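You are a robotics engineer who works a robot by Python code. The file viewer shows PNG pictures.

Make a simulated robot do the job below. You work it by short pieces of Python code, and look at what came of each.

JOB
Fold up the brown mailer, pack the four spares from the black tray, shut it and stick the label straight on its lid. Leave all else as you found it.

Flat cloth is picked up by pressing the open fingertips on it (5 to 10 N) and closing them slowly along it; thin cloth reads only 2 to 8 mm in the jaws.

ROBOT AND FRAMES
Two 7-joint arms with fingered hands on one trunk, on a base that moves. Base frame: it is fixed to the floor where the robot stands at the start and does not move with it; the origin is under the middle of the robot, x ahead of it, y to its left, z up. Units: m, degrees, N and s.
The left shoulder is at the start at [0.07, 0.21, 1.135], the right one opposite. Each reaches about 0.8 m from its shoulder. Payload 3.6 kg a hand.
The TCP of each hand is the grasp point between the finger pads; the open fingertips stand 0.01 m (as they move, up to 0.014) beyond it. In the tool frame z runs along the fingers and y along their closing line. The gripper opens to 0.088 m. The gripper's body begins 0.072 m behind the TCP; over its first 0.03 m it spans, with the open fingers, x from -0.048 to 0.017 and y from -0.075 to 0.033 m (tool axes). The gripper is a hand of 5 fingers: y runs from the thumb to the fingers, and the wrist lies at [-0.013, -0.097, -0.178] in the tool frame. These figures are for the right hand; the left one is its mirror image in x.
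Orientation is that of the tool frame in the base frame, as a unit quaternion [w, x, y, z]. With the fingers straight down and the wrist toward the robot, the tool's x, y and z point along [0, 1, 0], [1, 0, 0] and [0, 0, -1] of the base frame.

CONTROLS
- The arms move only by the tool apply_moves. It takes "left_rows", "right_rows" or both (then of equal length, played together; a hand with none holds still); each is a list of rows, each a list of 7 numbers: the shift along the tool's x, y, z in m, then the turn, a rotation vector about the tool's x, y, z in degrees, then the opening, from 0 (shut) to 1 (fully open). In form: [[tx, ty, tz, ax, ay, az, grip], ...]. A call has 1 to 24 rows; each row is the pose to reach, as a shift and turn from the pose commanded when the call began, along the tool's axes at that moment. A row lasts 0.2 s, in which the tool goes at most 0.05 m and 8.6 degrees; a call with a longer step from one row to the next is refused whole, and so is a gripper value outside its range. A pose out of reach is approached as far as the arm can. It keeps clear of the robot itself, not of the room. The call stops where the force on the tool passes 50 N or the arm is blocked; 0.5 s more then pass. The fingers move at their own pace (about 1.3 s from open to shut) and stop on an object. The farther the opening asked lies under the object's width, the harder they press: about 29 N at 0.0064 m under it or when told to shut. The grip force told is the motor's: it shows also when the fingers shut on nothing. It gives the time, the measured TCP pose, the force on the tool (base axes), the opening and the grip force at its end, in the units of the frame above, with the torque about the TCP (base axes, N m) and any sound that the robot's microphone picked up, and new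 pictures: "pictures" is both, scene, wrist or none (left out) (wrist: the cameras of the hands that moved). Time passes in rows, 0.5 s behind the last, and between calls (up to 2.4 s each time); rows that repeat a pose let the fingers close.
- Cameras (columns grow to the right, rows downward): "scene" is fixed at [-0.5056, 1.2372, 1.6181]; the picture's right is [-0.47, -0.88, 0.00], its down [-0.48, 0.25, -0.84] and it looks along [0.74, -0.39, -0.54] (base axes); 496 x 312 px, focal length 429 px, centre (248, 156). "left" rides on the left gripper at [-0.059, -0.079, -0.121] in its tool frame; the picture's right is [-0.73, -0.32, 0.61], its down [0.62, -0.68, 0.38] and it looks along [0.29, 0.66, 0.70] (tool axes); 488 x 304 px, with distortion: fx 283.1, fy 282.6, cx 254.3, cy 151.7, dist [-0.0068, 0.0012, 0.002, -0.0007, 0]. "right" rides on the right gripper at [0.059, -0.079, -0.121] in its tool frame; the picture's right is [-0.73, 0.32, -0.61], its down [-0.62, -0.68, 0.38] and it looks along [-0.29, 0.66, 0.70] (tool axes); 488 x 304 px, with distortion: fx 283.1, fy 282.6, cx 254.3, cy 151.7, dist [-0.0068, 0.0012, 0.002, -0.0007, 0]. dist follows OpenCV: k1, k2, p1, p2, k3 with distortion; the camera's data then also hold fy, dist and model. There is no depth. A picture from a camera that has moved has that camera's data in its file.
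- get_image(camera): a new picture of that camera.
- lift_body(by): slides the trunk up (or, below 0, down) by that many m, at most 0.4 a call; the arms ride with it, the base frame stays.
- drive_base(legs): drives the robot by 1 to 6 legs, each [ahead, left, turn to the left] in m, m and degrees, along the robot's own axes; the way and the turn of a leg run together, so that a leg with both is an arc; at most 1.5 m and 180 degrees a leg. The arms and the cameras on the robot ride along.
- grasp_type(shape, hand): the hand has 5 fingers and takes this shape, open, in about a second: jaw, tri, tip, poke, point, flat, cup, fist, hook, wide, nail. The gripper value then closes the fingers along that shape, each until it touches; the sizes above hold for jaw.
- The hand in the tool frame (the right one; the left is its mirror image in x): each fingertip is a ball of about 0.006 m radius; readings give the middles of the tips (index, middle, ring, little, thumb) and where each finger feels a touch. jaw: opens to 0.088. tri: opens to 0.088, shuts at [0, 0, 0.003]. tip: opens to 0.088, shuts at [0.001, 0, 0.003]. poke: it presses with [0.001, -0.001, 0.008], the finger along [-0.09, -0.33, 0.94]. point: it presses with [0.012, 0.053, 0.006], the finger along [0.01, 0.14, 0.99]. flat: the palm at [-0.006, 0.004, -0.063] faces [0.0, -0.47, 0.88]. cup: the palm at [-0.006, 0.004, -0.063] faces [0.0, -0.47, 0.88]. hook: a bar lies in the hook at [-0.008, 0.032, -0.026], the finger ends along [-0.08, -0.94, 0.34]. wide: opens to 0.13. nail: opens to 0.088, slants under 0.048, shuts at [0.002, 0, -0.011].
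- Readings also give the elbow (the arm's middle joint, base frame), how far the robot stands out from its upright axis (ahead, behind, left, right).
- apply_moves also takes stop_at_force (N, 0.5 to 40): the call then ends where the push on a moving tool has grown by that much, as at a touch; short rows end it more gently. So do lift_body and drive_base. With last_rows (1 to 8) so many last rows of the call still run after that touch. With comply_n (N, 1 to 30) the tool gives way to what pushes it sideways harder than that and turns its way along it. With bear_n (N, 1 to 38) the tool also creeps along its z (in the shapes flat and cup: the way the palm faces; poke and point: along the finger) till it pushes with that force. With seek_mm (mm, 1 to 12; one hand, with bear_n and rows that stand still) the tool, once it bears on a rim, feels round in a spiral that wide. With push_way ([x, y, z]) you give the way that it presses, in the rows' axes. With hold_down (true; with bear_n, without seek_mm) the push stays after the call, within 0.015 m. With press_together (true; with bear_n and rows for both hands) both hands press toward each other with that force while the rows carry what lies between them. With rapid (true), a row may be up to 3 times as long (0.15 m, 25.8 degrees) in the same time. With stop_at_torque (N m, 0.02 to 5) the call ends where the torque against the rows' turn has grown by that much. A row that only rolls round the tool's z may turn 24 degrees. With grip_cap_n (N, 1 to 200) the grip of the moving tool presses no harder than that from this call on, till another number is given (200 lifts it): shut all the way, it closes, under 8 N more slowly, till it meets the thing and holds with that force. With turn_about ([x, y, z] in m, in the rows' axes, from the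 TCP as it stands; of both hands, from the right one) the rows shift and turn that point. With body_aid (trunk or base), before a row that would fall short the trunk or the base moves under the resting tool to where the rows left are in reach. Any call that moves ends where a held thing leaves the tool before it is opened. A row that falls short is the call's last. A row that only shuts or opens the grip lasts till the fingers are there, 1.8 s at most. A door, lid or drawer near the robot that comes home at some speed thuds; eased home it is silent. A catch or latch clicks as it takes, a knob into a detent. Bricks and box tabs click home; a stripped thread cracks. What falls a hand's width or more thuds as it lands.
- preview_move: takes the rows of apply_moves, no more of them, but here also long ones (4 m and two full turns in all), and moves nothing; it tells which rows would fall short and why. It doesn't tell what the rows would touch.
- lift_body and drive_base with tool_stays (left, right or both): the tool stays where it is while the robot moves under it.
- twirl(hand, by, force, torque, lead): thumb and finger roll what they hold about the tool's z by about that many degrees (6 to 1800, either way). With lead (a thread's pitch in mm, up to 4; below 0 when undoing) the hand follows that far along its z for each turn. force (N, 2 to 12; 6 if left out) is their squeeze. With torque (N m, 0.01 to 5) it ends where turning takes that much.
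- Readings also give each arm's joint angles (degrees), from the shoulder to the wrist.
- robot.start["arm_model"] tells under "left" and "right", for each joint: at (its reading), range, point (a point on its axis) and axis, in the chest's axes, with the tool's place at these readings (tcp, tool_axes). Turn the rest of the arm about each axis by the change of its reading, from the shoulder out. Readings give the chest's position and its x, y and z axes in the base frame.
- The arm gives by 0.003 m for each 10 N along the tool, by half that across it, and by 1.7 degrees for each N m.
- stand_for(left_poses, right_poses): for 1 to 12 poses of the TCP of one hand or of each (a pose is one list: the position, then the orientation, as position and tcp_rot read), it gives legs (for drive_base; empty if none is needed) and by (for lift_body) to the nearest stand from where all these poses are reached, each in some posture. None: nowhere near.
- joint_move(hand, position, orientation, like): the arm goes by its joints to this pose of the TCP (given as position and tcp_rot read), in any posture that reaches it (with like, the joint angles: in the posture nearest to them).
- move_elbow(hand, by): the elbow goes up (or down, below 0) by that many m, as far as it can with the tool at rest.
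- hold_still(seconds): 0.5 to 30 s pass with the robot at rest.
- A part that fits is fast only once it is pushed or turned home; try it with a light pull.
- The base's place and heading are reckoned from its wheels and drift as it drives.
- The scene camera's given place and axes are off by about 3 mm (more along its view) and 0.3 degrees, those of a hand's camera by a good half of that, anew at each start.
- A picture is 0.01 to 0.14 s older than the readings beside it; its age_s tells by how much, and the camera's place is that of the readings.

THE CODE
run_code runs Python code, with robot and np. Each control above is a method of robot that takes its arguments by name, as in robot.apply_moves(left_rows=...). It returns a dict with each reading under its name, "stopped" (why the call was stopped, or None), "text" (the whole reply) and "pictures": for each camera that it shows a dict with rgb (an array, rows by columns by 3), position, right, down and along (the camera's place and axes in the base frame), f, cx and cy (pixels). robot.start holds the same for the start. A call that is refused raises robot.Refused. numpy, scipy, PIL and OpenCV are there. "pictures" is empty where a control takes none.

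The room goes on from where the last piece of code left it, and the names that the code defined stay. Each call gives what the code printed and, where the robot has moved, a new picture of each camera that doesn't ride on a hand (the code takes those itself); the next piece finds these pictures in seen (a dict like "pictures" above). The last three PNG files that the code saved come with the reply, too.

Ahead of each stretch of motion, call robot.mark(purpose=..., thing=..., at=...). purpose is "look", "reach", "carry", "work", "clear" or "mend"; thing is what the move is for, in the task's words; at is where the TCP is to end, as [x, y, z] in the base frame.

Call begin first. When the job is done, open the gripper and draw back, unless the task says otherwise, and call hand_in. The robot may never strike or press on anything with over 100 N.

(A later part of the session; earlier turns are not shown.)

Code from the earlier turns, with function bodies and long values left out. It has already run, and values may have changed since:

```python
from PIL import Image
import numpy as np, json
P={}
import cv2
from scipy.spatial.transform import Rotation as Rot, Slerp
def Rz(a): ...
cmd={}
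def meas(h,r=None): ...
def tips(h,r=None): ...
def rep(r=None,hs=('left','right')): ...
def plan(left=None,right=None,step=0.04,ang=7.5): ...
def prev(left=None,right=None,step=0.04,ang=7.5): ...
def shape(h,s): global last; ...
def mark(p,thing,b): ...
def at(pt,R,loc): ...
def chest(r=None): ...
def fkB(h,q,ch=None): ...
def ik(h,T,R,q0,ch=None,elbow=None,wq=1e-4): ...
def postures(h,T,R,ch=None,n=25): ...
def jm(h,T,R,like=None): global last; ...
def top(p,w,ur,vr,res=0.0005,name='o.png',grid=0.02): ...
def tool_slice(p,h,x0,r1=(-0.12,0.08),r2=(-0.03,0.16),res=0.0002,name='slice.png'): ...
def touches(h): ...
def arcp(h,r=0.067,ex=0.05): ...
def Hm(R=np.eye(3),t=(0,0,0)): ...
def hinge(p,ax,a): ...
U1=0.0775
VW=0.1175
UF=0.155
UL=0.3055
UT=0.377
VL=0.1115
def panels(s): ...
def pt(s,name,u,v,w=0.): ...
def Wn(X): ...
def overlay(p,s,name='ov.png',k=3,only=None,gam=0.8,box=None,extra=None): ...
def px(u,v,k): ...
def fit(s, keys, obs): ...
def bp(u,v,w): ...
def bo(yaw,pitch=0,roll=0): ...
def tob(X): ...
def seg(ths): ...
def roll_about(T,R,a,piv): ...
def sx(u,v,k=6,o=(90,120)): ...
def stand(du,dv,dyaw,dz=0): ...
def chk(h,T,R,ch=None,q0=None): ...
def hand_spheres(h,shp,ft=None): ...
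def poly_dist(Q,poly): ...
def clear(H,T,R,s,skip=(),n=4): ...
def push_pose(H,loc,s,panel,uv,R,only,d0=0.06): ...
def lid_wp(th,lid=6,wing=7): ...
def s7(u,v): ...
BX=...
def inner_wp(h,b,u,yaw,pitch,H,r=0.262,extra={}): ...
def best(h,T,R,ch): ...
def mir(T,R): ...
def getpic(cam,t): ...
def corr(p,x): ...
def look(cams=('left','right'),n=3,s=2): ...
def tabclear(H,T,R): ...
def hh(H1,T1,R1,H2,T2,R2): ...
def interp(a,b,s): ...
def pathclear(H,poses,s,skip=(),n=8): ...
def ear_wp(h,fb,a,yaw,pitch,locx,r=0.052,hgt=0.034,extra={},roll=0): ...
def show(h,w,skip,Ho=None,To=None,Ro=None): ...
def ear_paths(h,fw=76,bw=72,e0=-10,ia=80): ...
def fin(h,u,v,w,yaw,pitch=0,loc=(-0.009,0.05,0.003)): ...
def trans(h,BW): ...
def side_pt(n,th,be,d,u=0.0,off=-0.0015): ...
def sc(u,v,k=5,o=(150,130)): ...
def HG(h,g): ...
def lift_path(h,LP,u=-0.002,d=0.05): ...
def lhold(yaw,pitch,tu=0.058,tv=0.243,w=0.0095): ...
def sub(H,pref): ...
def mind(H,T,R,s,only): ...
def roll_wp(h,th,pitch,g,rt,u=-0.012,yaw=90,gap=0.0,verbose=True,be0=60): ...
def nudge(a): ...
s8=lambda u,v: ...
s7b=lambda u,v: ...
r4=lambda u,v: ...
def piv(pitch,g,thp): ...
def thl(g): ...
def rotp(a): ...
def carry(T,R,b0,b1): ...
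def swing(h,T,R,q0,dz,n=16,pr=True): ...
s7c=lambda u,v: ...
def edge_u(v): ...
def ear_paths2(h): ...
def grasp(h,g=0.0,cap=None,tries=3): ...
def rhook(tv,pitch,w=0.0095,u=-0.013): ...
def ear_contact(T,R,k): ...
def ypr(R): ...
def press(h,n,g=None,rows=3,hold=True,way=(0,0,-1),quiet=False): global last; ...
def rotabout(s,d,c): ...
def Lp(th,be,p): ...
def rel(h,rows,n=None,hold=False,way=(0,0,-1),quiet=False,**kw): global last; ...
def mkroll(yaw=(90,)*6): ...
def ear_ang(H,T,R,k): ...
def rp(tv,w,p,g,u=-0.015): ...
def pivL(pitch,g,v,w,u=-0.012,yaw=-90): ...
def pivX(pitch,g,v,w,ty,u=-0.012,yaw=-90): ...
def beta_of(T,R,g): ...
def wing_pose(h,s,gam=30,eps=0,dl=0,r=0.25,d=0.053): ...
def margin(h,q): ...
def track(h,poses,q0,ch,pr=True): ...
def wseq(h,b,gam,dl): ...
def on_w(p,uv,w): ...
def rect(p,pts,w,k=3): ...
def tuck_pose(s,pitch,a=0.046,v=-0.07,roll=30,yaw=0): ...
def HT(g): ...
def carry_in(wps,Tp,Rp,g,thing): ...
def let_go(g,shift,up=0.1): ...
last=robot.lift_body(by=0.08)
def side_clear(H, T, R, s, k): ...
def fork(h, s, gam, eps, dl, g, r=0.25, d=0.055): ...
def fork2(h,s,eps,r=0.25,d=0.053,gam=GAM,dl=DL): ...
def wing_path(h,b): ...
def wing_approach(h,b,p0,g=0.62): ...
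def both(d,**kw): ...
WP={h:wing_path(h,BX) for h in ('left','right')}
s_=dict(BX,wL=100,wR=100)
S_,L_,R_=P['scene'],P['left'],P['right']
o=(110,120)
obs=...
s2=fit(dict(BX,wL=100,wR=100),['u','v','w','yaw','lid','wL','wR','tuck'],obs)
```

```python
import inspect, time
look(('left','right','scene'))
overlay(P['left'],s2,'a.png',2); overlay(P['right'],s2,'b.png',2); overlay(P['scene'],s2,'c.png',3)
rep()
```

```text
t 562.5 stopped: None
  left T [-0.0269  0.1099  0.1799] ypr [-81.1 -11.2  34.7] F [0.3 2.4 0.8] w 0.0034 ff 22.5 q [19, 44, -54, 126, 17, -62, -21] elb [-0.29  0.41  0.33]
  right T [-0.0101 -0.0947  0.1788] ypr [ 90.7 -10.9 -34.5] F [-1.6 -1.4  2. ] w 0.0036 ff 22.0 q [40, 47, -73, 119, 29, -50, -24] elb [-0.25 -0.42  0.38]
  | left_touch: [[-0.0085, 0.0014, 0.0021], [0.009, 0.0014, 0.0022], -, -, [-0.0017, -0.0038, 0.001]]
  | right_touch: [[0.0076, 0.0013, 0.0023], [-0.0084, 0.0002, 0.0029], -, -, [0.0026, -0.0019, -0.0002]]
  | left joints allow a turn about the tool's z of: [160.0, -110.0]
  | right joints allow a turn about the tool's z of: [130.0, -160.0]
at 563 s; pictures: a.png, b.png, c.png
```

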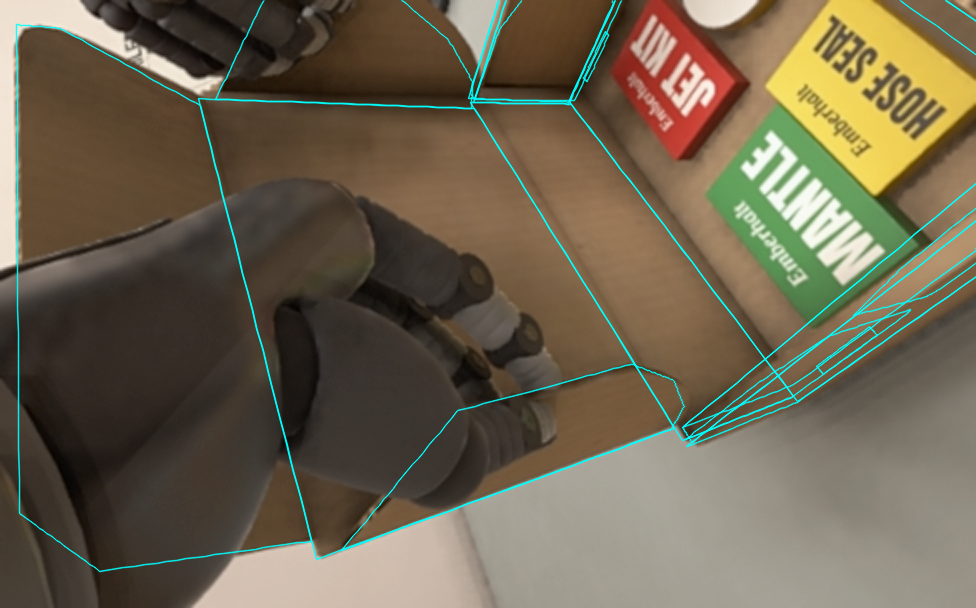

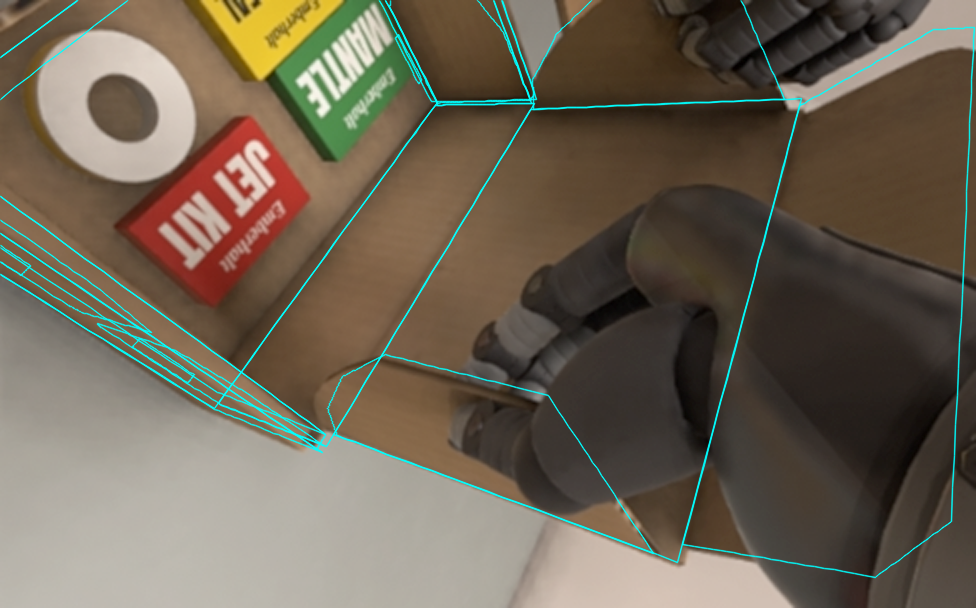

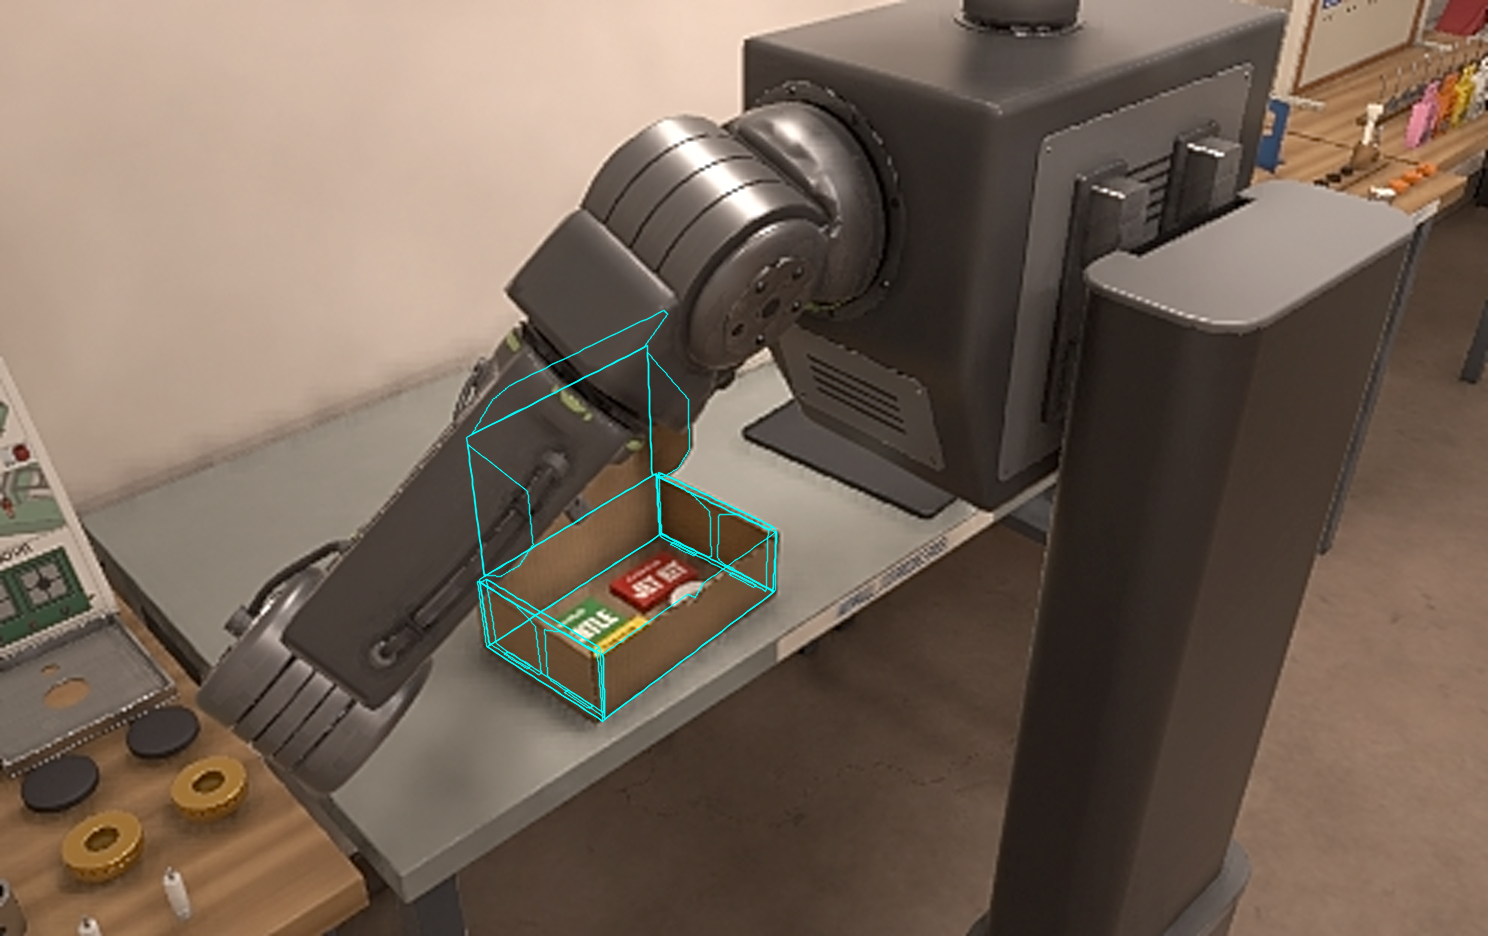

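```python
BX.update(u=-0.0415,v=0.003,yaw=5.0,lid=1.0,back=89,wL=96,wR=101,tuck=36)
for h in ('left','right'):
    T,R=meas(h); print(h,'pinch',tob(T+R@np.array([0,0,0.003])).round(4),'tips',tob(tips(h)).round(3).tolist(),'cmd',tob(cmd[h][0]).round(4))
HP=bp(0.0785,0,0.0795); AX=Rz(BX['yaw'])@np.array([0,-1.,0])
def swingp(p,deg,sh=(0,0,0)):
    Q=Rot.from_rotvec(np.radians(deg)*AX).as_matrix()
    return HP+Q@(p[0]-HP)+Rz(BX['yaw'])@np.array(sh,float), Q@p[1]
P0={h:cmd[h] for h in ('left','right')}
for ph in (0,8,16,24,32,40,46):
    s=dict(BX,lid=BX['lid']+ph)
    for h in P0:
        T,R=swingp(P0[h],ph,(0,-0.002 if h=='left' else 0,0))
        print(ph,h,tob(T).round(3),ypr(R).round(0),clear(HG(h,0),T,R,s,skip=('wL','wR'),n=2))
    print('   wingL',[tob(pt(s,'wL',a,b,-0.003)).round(3).tolist() for a,b in [(0.157,VL),(0.165,0.133),(0.19,0.16),(0.221,0.1795),(0.277,0.1795)]])
```

```text
left pinch [0.0255 0.1059 0.1775] tips [[0.017, 0.101, 0.173], [0.033, 0.102, 0.183], [0.044, 0.101, 0.193], [0.048, 0.099, 0.207], [0.022, 0.11, 0.178]] cmd [0.0243 0.1049 0.1792]
right pinch [ 0.0244 -0.1008  0.1764] tips [[0.02, -0.097, 0.173], [0.031, -0.097, 0.181], [0.042, -0.096, 0.191], [0.048, -0.092, 0.207], [0.021, -0.106, 0.178]] cmd [ 0.0243 -0.1012  0.1792]
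0 left [0.024 0.103 0.179] [-81. -11.  35.] [(0.023, 'lid', 'f3_1.0', [0.281, 0.095, 0.029]), (0.026, 'tuck', 'palm', [0.363, 0.076, 0.04])]
0 right [ 0.024 -0.101  0.179] [ 91. -11. -35.] [(0.023, 'lid', 'f3_1.0', [0.281, -0.093, 0.029]), (0.026, 'tuck', 'palm', [0.363, -0.074, 0.04])]
   wingL [[0.079, 0.114, 0.082], [0.057, 0.112, 0.09], [0.03, 0.109, 0.115], [0.011, 0.107, 0.146], [0.011, 0.107, 0.202]]
8 left [0.011 0.103 0.171] [-81. -10.  43.] [(0.0232, 'lid', 'f3_1.0', [0.281, 0.095, 0.029]), (0.0261, 'tuck', 'palm', [0.363, 0.076, 0.041])]
8 right [ 0.011 -0.101  0.171] [ 91. -10. -43.] [(0.0232, 'lid', 'f3_1.0', [0.281, -0.093, 0.029]), (0.0261, 'tuck', 'palm', [0.363, -0.074, 0.041])]
   wingL [[0.078, 0.114, 0.082], [0.056, 0.112, 0.087], [0.026, 0.109, 0.108], [0.002, 0.107, 0.136], [-0.005, 0.107, 0.192]]
16 left [-0.001  0.103  0.16 ] [-80.  -9.  51.] [(0.0233, 'lid', 'f3_1.0', [0.281, 0.095, 0.029]), (0.0261, 'tuck', 'palm', [0.363, 0.076, 0.041])]
16 right [-0.001 -0.101  0.16 ] [ 90.  -9. -51.] [(0.0233, 'lid', 'f3_1.0', [0.281, -0.093, 0.029]), (0.0261, 'tuck', 'palm', [0.363, -0.074, 0.041])]
   wingL [[0.078, 0.114, 0.082], [0.055, 0.112, 0.084], [0.023, 0.109, 0.101], [-0.005, 0.107, 0.125], [-0.02, 0.107, 0.179]]
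24 left [-0.012  0.103  0.148] [-79.  -8.  59.] [(0.0234, 'lid', 'f3_1.0', [0.281, 0.095, 0.029]), (0.0262, 'tuck', 'palm', [0.364, 0.076, 0.041])]
24 right [-0.012 -0.101  0.148] [ 89.  -8. -59.] [(0.0234, 'lid', 'f3_1.0', [0.281, -0.093, 0.029]), (0.0262, 'tuck', 'palm', [0.364, -0.074, 0.041])]
   wingL [[0.078, 0.114, 0.082], [0.055, 0.112, 0.081], [0.02, 0.109, 0.093], [-0.01, 0.107, 0.113], [-0.033, 0.107, 0.164]]
32 left [-0.02   0.103  0.135] [-77.  -6.  66.] [(0.0235, 'lid', 'f3_1.0', [0.281, 0.095, 0.03]), (0.0262, 'tuck', 'palm', [0.364, 0.076, 0.041])]
32 right [-0.02  -0.101  0.135] [ 87.  -6. -66.] [(0.0235, 'lid', 'f3_1.0', [0.281, -0.093, 0.03]), (0.0262, 'tuck', 'palm', [0.364, -0.074, 0.041])]
   wingL [[0.078, 0.114, 0.082], [0.055, 0.112, 0.077], [0.019, 0.109, 0.084], [-0.014, 0.107, 0.1], [-0.043, 0.107, 0.148]]
40 left [-0.027  0.103  0.121] [-73.  -2.  74.] [(0.0236, 'lid', 'f3_1.0', [0.281, 0.095, 0.03]), (0.0262, 'tuck', 'palm', [0.364, 0.076, 0.041])]
40 right [-0.027 -0.101  0.121] [ 83.  -2. -74.] [(0.0236, 'lid', 'f3_1.0', [0.281, -0.093, 0.03]), (0.0262, 'tuck', 'palm', [0.364, -0.074, 0.041])]
   wingL [[0.077, 0.114, 0.082], [0.056, 0.112, 0.074], [0.019, 0.109, 0.076], [-0.016, 0.107, 0.087], [-0.052, 0.107, 0.13]]
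46 left [-0.031  0.103  0.11 ] [-66.   6.  80.] [(0.018, 'sL', 'th_0.8', [-0.048, 0.204, -0.03]), (0.0207, 'iL', 'f0_1.0', [-0.027, 0.182, -0.016])]
46 right [-0.031 -0.101  0.11 ] [ 76.   6. -80.] [(0.018, 'sR', 'th_0.8', [-0.048, -0.205, -0.03]), (0.021, 'iR', 'th_0.8', [-0.048, -0.176, 0.0])]
   wingL [[0.077, 0.114, 0.082], [0.057, 0.112, 0.072], [0.02, 0.109, 0.07], [-0.016, 0.107, 0.077], [-0.056, 0.107, 0.116]]
at 563 s; pictures: none, as the robot has not moved
```

```python
def lidpath(phs,dv=(-0.002,0.0),dw=-0.001):
    return {h:[swingp(P0[h],ph,(0,dv[0] if h=='left' else dv[1],dw))+(0,) for ph in phs] for h in P0}
d=lidpath([4,9,14,19,24])
mark('work','lid: swing it down with the wings held in',d['right'][-1][0])
both(d,stop_at_force=10)
look(('left','right','scene'))
s=dict(BX,lid=BX['lid']+24,wL=98)
overlay(P['left'],s,'a.png',2); overlay(P['right'],s,'b.png',2); overlay(P['scene'],s,'c.png',5,box=(120,90,300,260))
```

```text
t 565.1 stopped: None
  left T [-0.0619  0.1035  0.1468] ypr [-78.2  -8.   58.7] F [0.1 1.2 0.7] w 0.0027 ff 21.5 q [-2, 41, -55, 122, -35, -46, -7] elb [-0.37  0.4   0.3 ]
  right T [-0.0477 -0.0978  0.1486] ypr [ 87.9  -7.5 -58.4] F [-1.  -1.   5.4] w 0.0023 ff 21.8 q [11, 47, -64, 120, -26, -36, -8] elb [-0.34 -0.41  0.33]
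  | left_touch: [[-0.0058, 0.0005, 0.0023], [0.0087, -0.0002, 0.0024], [0.0229, -0.0021, -0.0002], -, [-0.0006, -0.0027, 0.0012]]
  | right_touch: [[0.0049, 0.0006, 0.0024], [-0.008, 0.002, 0.0025], [-0.0213, -0.0003, 0.0005], -, [0.0001, -0.0014, 0.0011]]
  | left joints allow a turn about the tool's z of: [60.0, -130.0]
  | right joints allow a turn about the tool's z of: [40.0, -140.0]
at 565 s; pictures: scene, a.png, b.png, c.png
```

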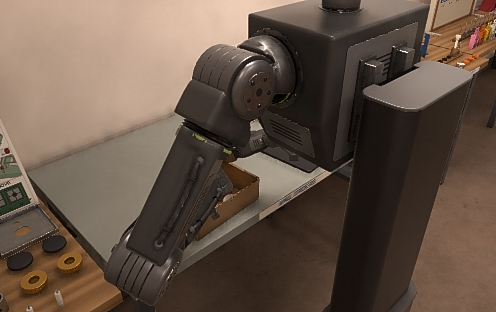

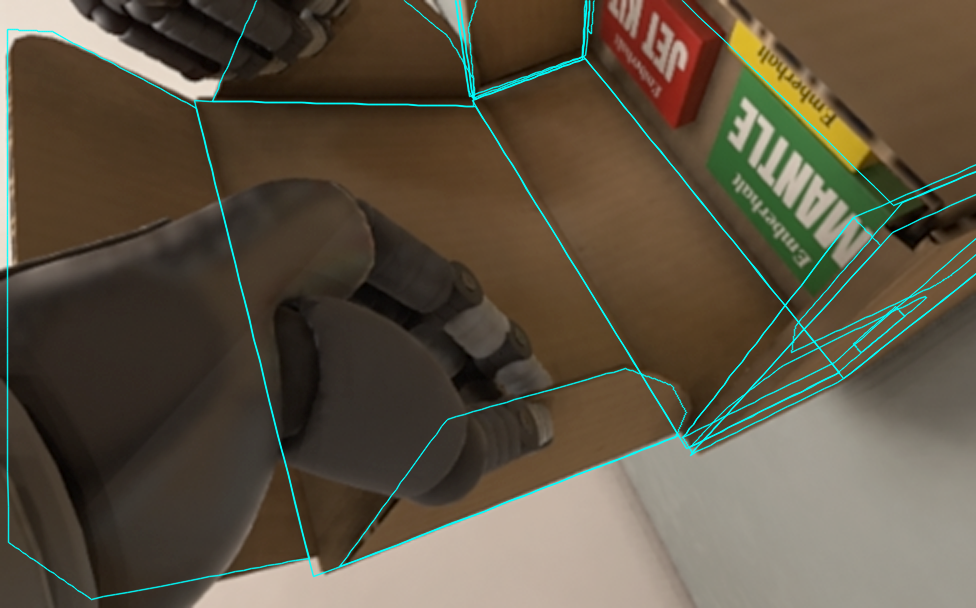

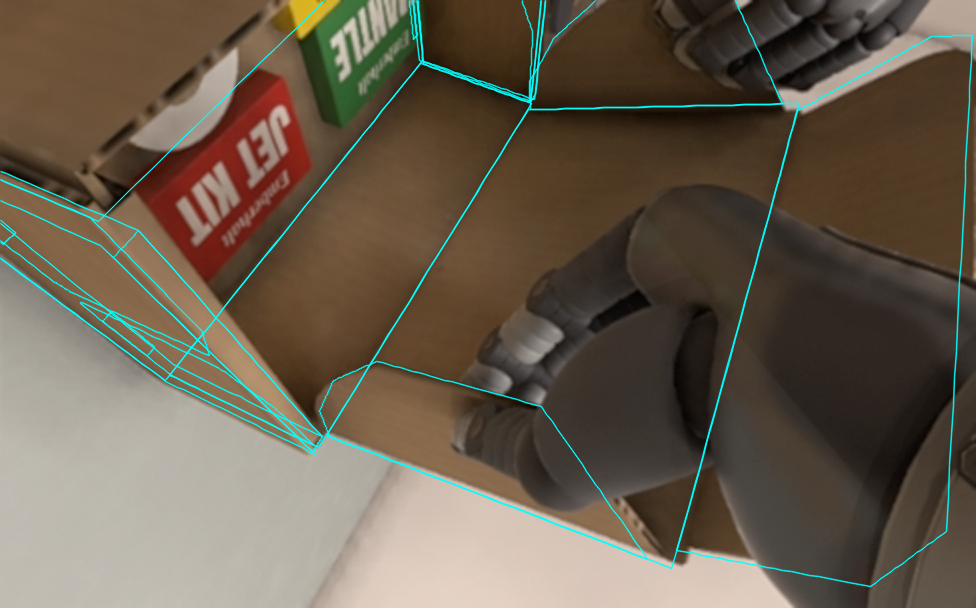

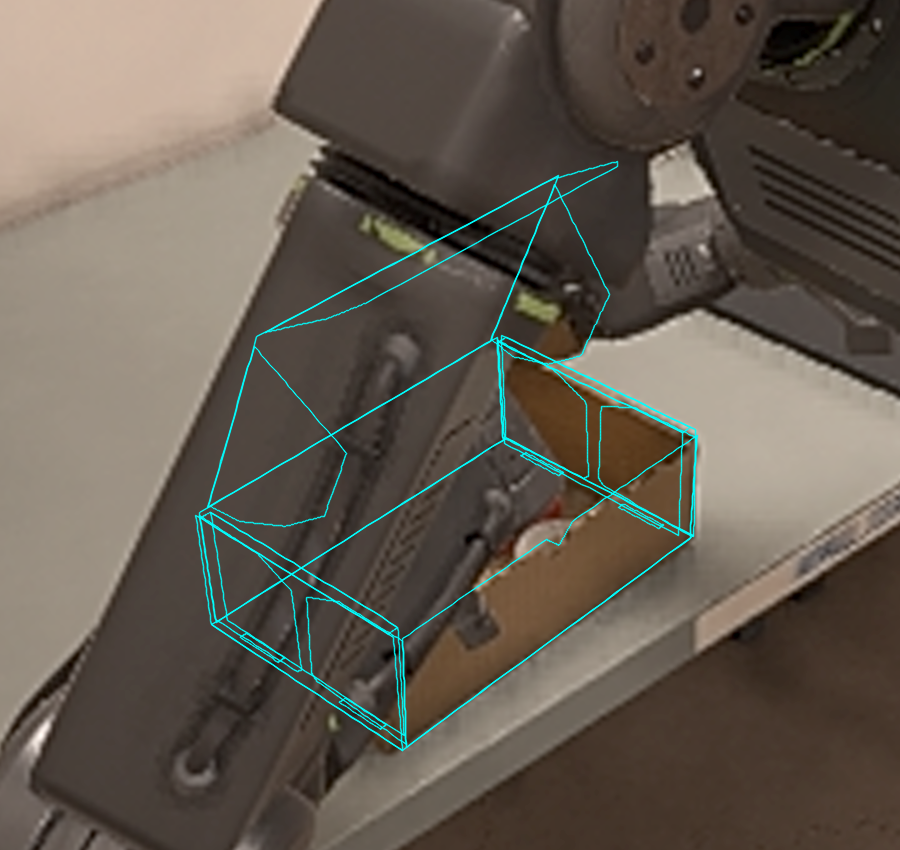

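```python
def crop(p,box,k=6,name='a.png',lo=None,hi=None):
    im=p['rgb'][box[1]:box[3],box[0]:box[2]].astype(float)
    im=cv2.resize(im,None,fx=k,fy=k,interpolation=cv2.INTER_CUBIC)
    a,b=np.percentile(im,[1,97]); a=a if lo is None else lo; b=b if hi is None else hi
    im=np.clip((im-a)/(b-a),0,1)**0.8*255
    Image.fromarray(im.astype(np.uint8)).save(name)
crop(P['left'],(250,100,488,260),5,'a.png',30,130); crop(P['right'],(20,70,260,260),5,'b.png',30,140)
a=P['left']['rgb'][0:90,170:320]; b=P['right']['rgb'][0:90,190:340]
crop({'rgb':np.hstack([a,b])},(0,0,300,90),5,'c.png',20,130)
print(last['text'])
```

```text
t: 565.1
left_position: [0.3591, 0.9671, 0.9668]
left_tcp_rot: [-0.178, 0.835, 0.245, 0.459]
left_ft_force: [-0.3, 1.2, 0.7]
left_torque: [-0.05, -0.07, -0.06]
left_grip_width: 0.0027
left_finger_force: 21.5
left_shape: jaw
left_fingertips: [[-0.0061, 0.0031, 0.0019], [0.0083, 0.004, 0.0017], [0.0227, 0.0043, -0.0006], [0.0352, 0.0061, -0.0104], [-0.0002, -0.0045, 0.0017]]
left_touch: [[-0.0058, 0.0005, 0.0023], [0.0087, -0.0002, 0.0024], [0.0229, -0.0021, -0.0002], -, [-0.0006, -0.0027, 0.0012]]
left_joint angles: [-2.1, 40.6, -55.2, 122.4, -35.1, -45.9, -7.0]
left_elbow: [-0.019, 1.1596, 1.1219]
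right_position: [0.4297, 0.7781, 0.9686]
right_tcp_rot: [0.49, -0.077, 0.868, 0.004]
right_ft_force: [-0.7, -1.3, 5.4]
right_torque: [0.02, -0.06, 0.02]
right_grip_width: 0.0023
right_finger_force: 21.8
right_shape: jaw
right_fingertips: [[0.0059, 0.0034, 0.0025], [-0.0079, 0.0045, 0.0014], [-0.0225, 0.0044, -0.0006], [-0.0359, 0.0081, -0.0109], [0.0006, -0.0059, 0.0025]]
right_touch: [[0.0049, 0.0006, 0.0024], [-0.008, 0.002, 0.0025], [-0.0213, -0.0003, 0.0005], -, [0.0001, -0.0014, 0.0011]]
right_joint angles: [11.1, 46.8, -64.5, 119.7, -25.8, -35.5, -7.7]
right_elbow: [0.2366, 0.3924, 1.1477]
left joints allow a turn about the tool's z of: [60.0, -130.0]
right joints allow a turn about the tool's z of: [40.0, -140.0]
trunk travel left (down, up): [-0.907, 0.033]
robot x, y, heading: [0.0095, 0.7619, 14.6]
stands out: [0.434, 0.267, 0.466, 0.488]
chest position: [0.0082, 0.7604, 1.3714]
chest axes: [[0.9659, 0.259, -0.0006], [-0.259, 0.9659, -0.0001], [0.0005, 0.0003, 1.0]]
at 565 s; pictures: a.png, b.png, c.png
```

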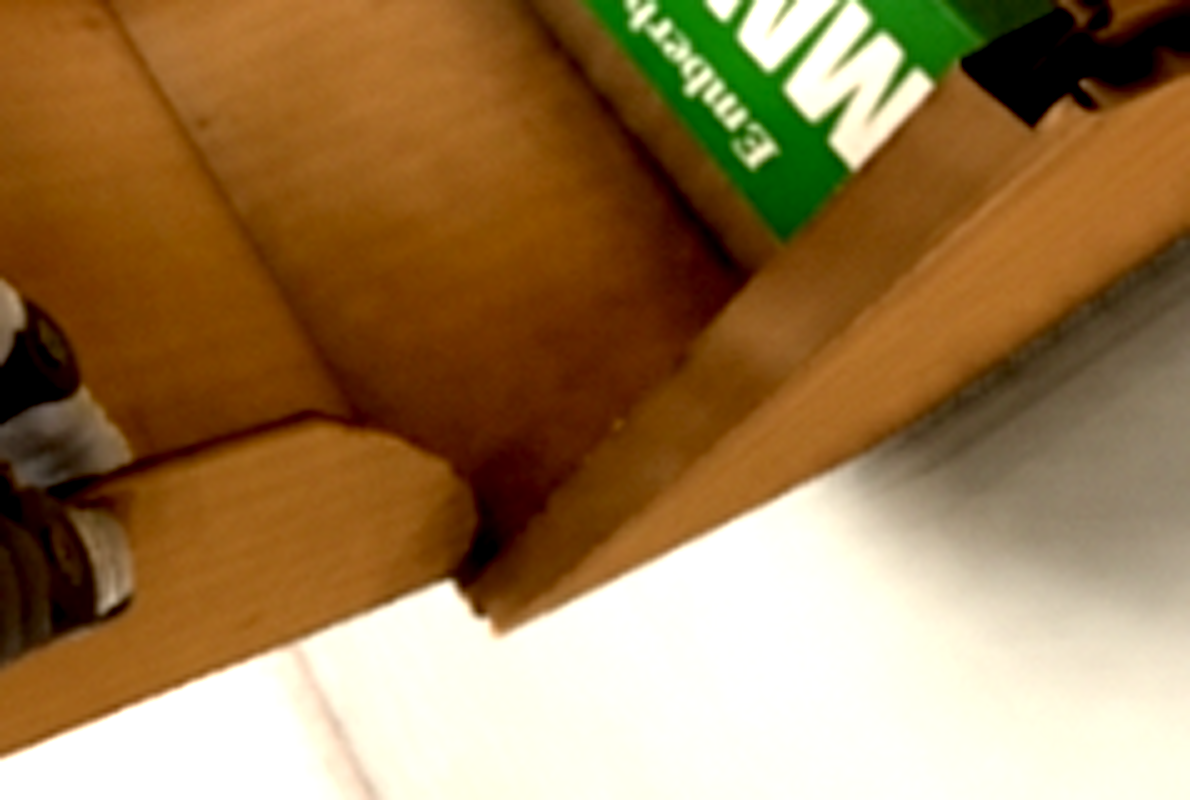

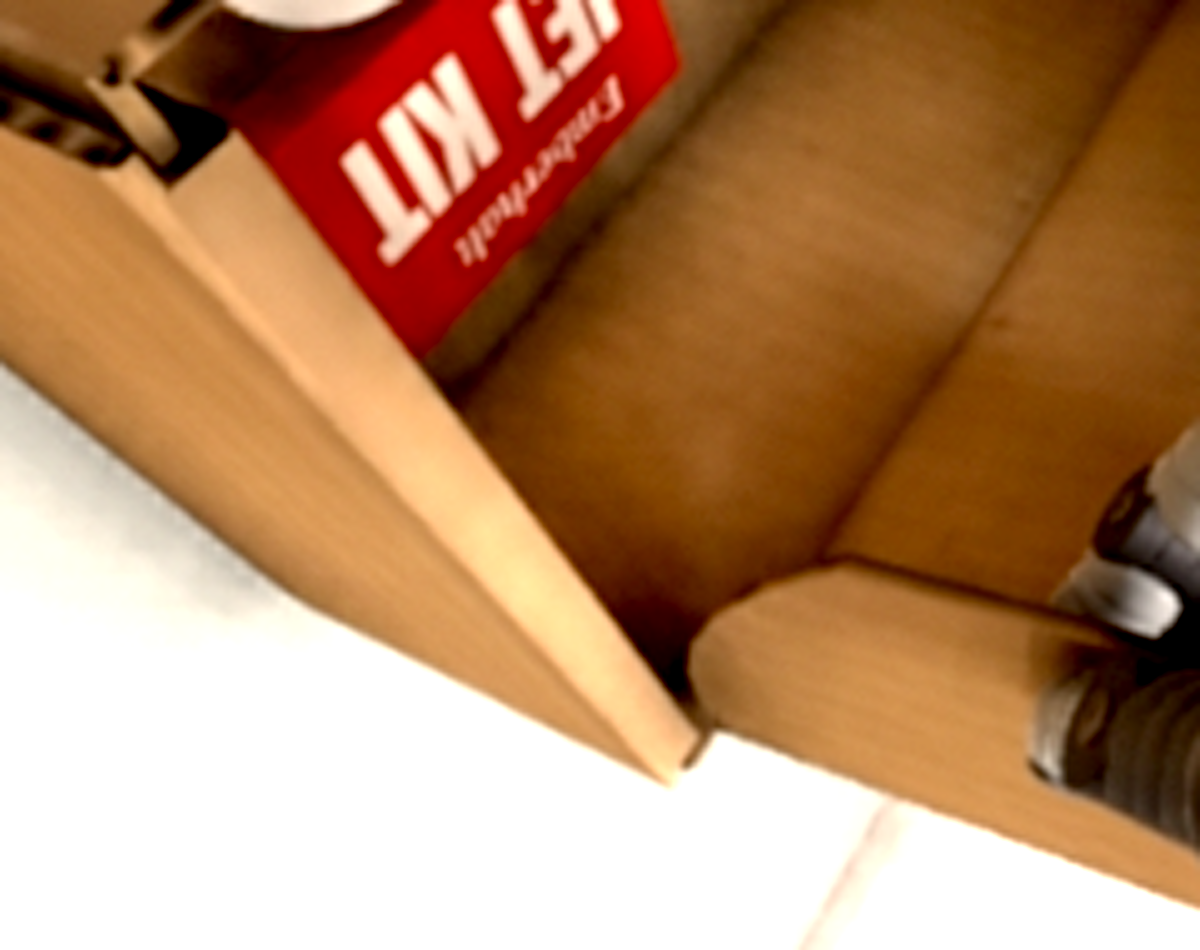

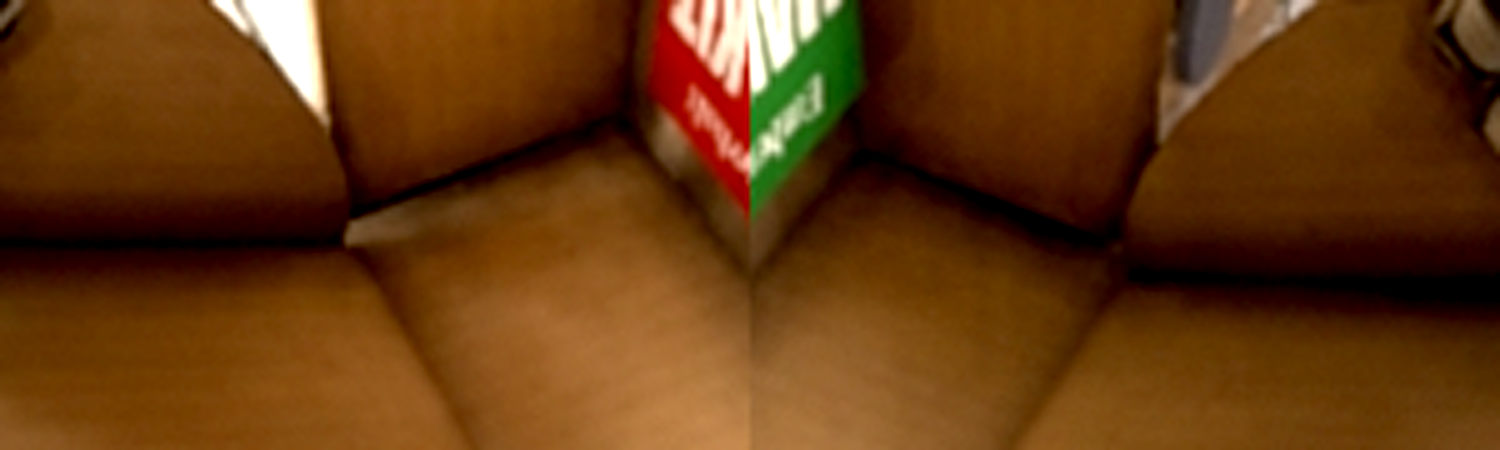

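```python
d=lidpath([29,34,38,42,46],dw=-0.0005)
for h in d: print(h,clear(HG(h,0.35),*d[h][-1][:2],dict(BX,lid=47),skip=('wL','wR'),n=4))
prev(left=d['left'],right=d['right'])
mark('work','lid: swing it down with the wings held in',d['right'][-1][0])
both(d,stop_at_force=10)
look(('left','right','scene'))
s=dict(BX,lid=BX['lid']+46,wL=98)
overlay(P['left'],s,'a.png',2); overlay(P['right'],s,'b.png',2); overlay(P['scene'],s,'c.png',5,box=(120,90,300,260))
```

```text
left [(0.0178, 'sL', 'th_0.8', [-0.05, 0.192, -0.029]), (0.0202, 'oL', 'th_0.8', [-0.05, 0.228, -0.006]), (0.0206, 'lid', 'f3_1.0', [0.278, 0.081, 0.027]), (0.0217, 'front', 'th_0.3', [-0.19, 0.121, -0.004])]
right [(0.0174, 'sR', 'th_0.8', [-0.05, -0.194, -0.029]), (0.0201, 'oR', 'th_0.8', [-0.05, -0.228, -0.004]), (0.0206, 'lid', 'f3_1.0', [0.278, -0.08, 0.027]), (0.0216, 'front', 'th_0.3', [-0.19, -0.12, -0.004])]
5 rows; every row is in reach
left fingertips at the last pose, as now bent (base frame): [[0.344, 0.959, 0.923], [0.346, 0.96, 0.937], [0.345, 0.96, 0.952], [0.34, 0.953, 0.966], [0.339, 0.965, 0.929]]
right fingertips at the last pose, as now bent (base frame): [[0.415, 0.776, 0.924], [0.417, 0.777, 0.937], [0.417, 0.776, 0.951], [0.409, 0.778, 0.967], [0.417, 0.766, 0.929]]
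t 567.5 stopped: None
  left T [-0.0823  0.1038  0.1096] ypr [-65.7   5.9  80.4] F [0.  0.5 0.2] w 0.0032 ff 22.1 q [-12, 33, -54, 102, -96, -40, 31] elb [-0.42  0.36  0.28]
  right T [-0.0651 -0.0984  0.1123] ypr [ 75.5   5.7 -80. ] F [ 0.5 -0.9  3.8] w 0.0023 ff 21.7 q [-9, 35, -51, 101, -106, -26, 44] elb [-0.42 -0.37  0.29]
  | left_touch: [[-0.0046, 0.0011, 0.0015], [0.0092, -0.0004, 0.001], [0.0232, -0.0006, 0.0002], -, [-0.0002, -0.0031, 0.0015]]
  | right_touch: [[0.0036, 0.002, 0.0021], [-0.0077, -0.0005, 0.0031], [-0.0218, 0.0, 0.0003], -, [0.0006, -0.0028, 0.0013]]
  | left joints allow a turn about the tool's z of: [10.0, -80.0]
  | right joints allow a turn about the tool's z of: [110.0, 0.0]
at 568 s; pictures: scene, a.png, b.png, c.png
```

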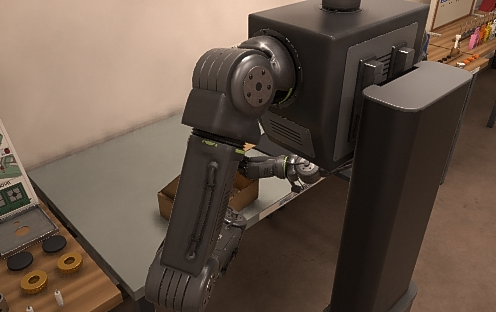

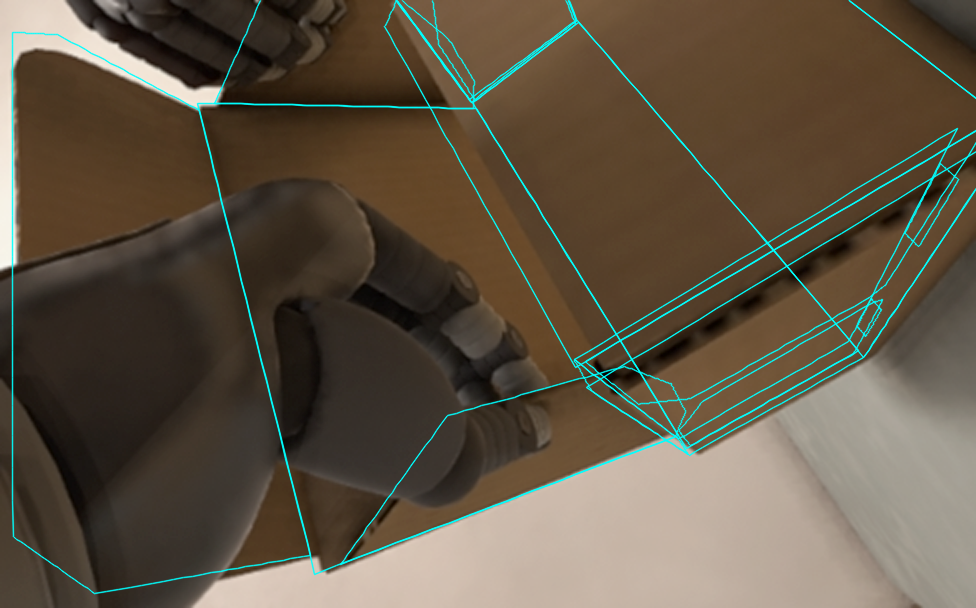

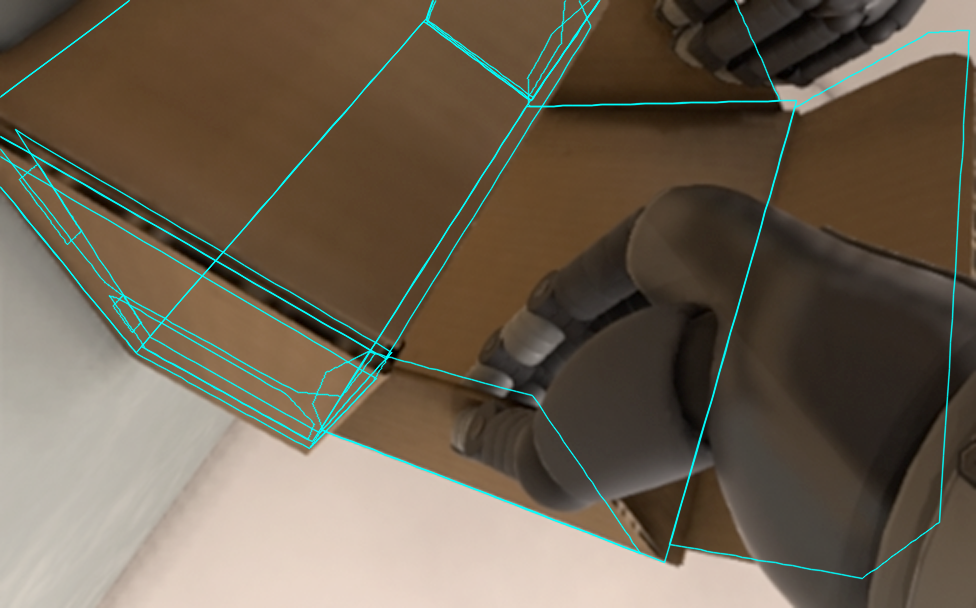

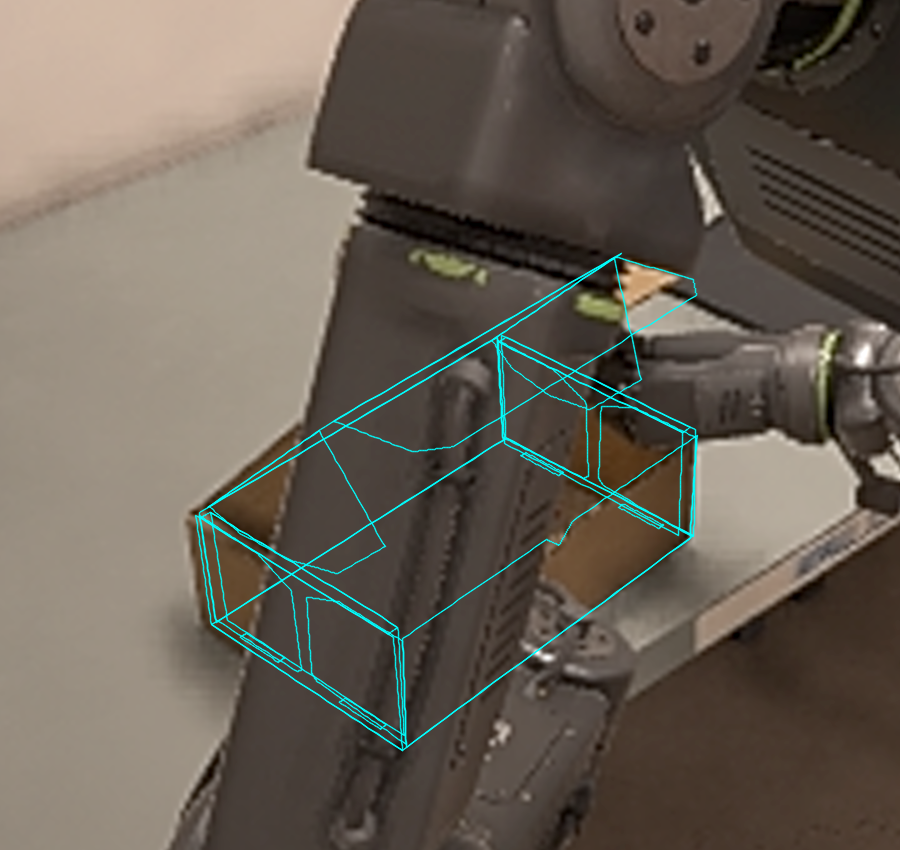

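```python
overlay(P['left'],None,'a.png',3,gam=0.6); overlay(P['right'],None,'b.png',3,gam=0.6); overlay(P['scene'],None,'c.png',8,box=(140,130,290,250),gam=0.7)
```

```text
at 568 s; pictures: a.png, b.png, c.png
```

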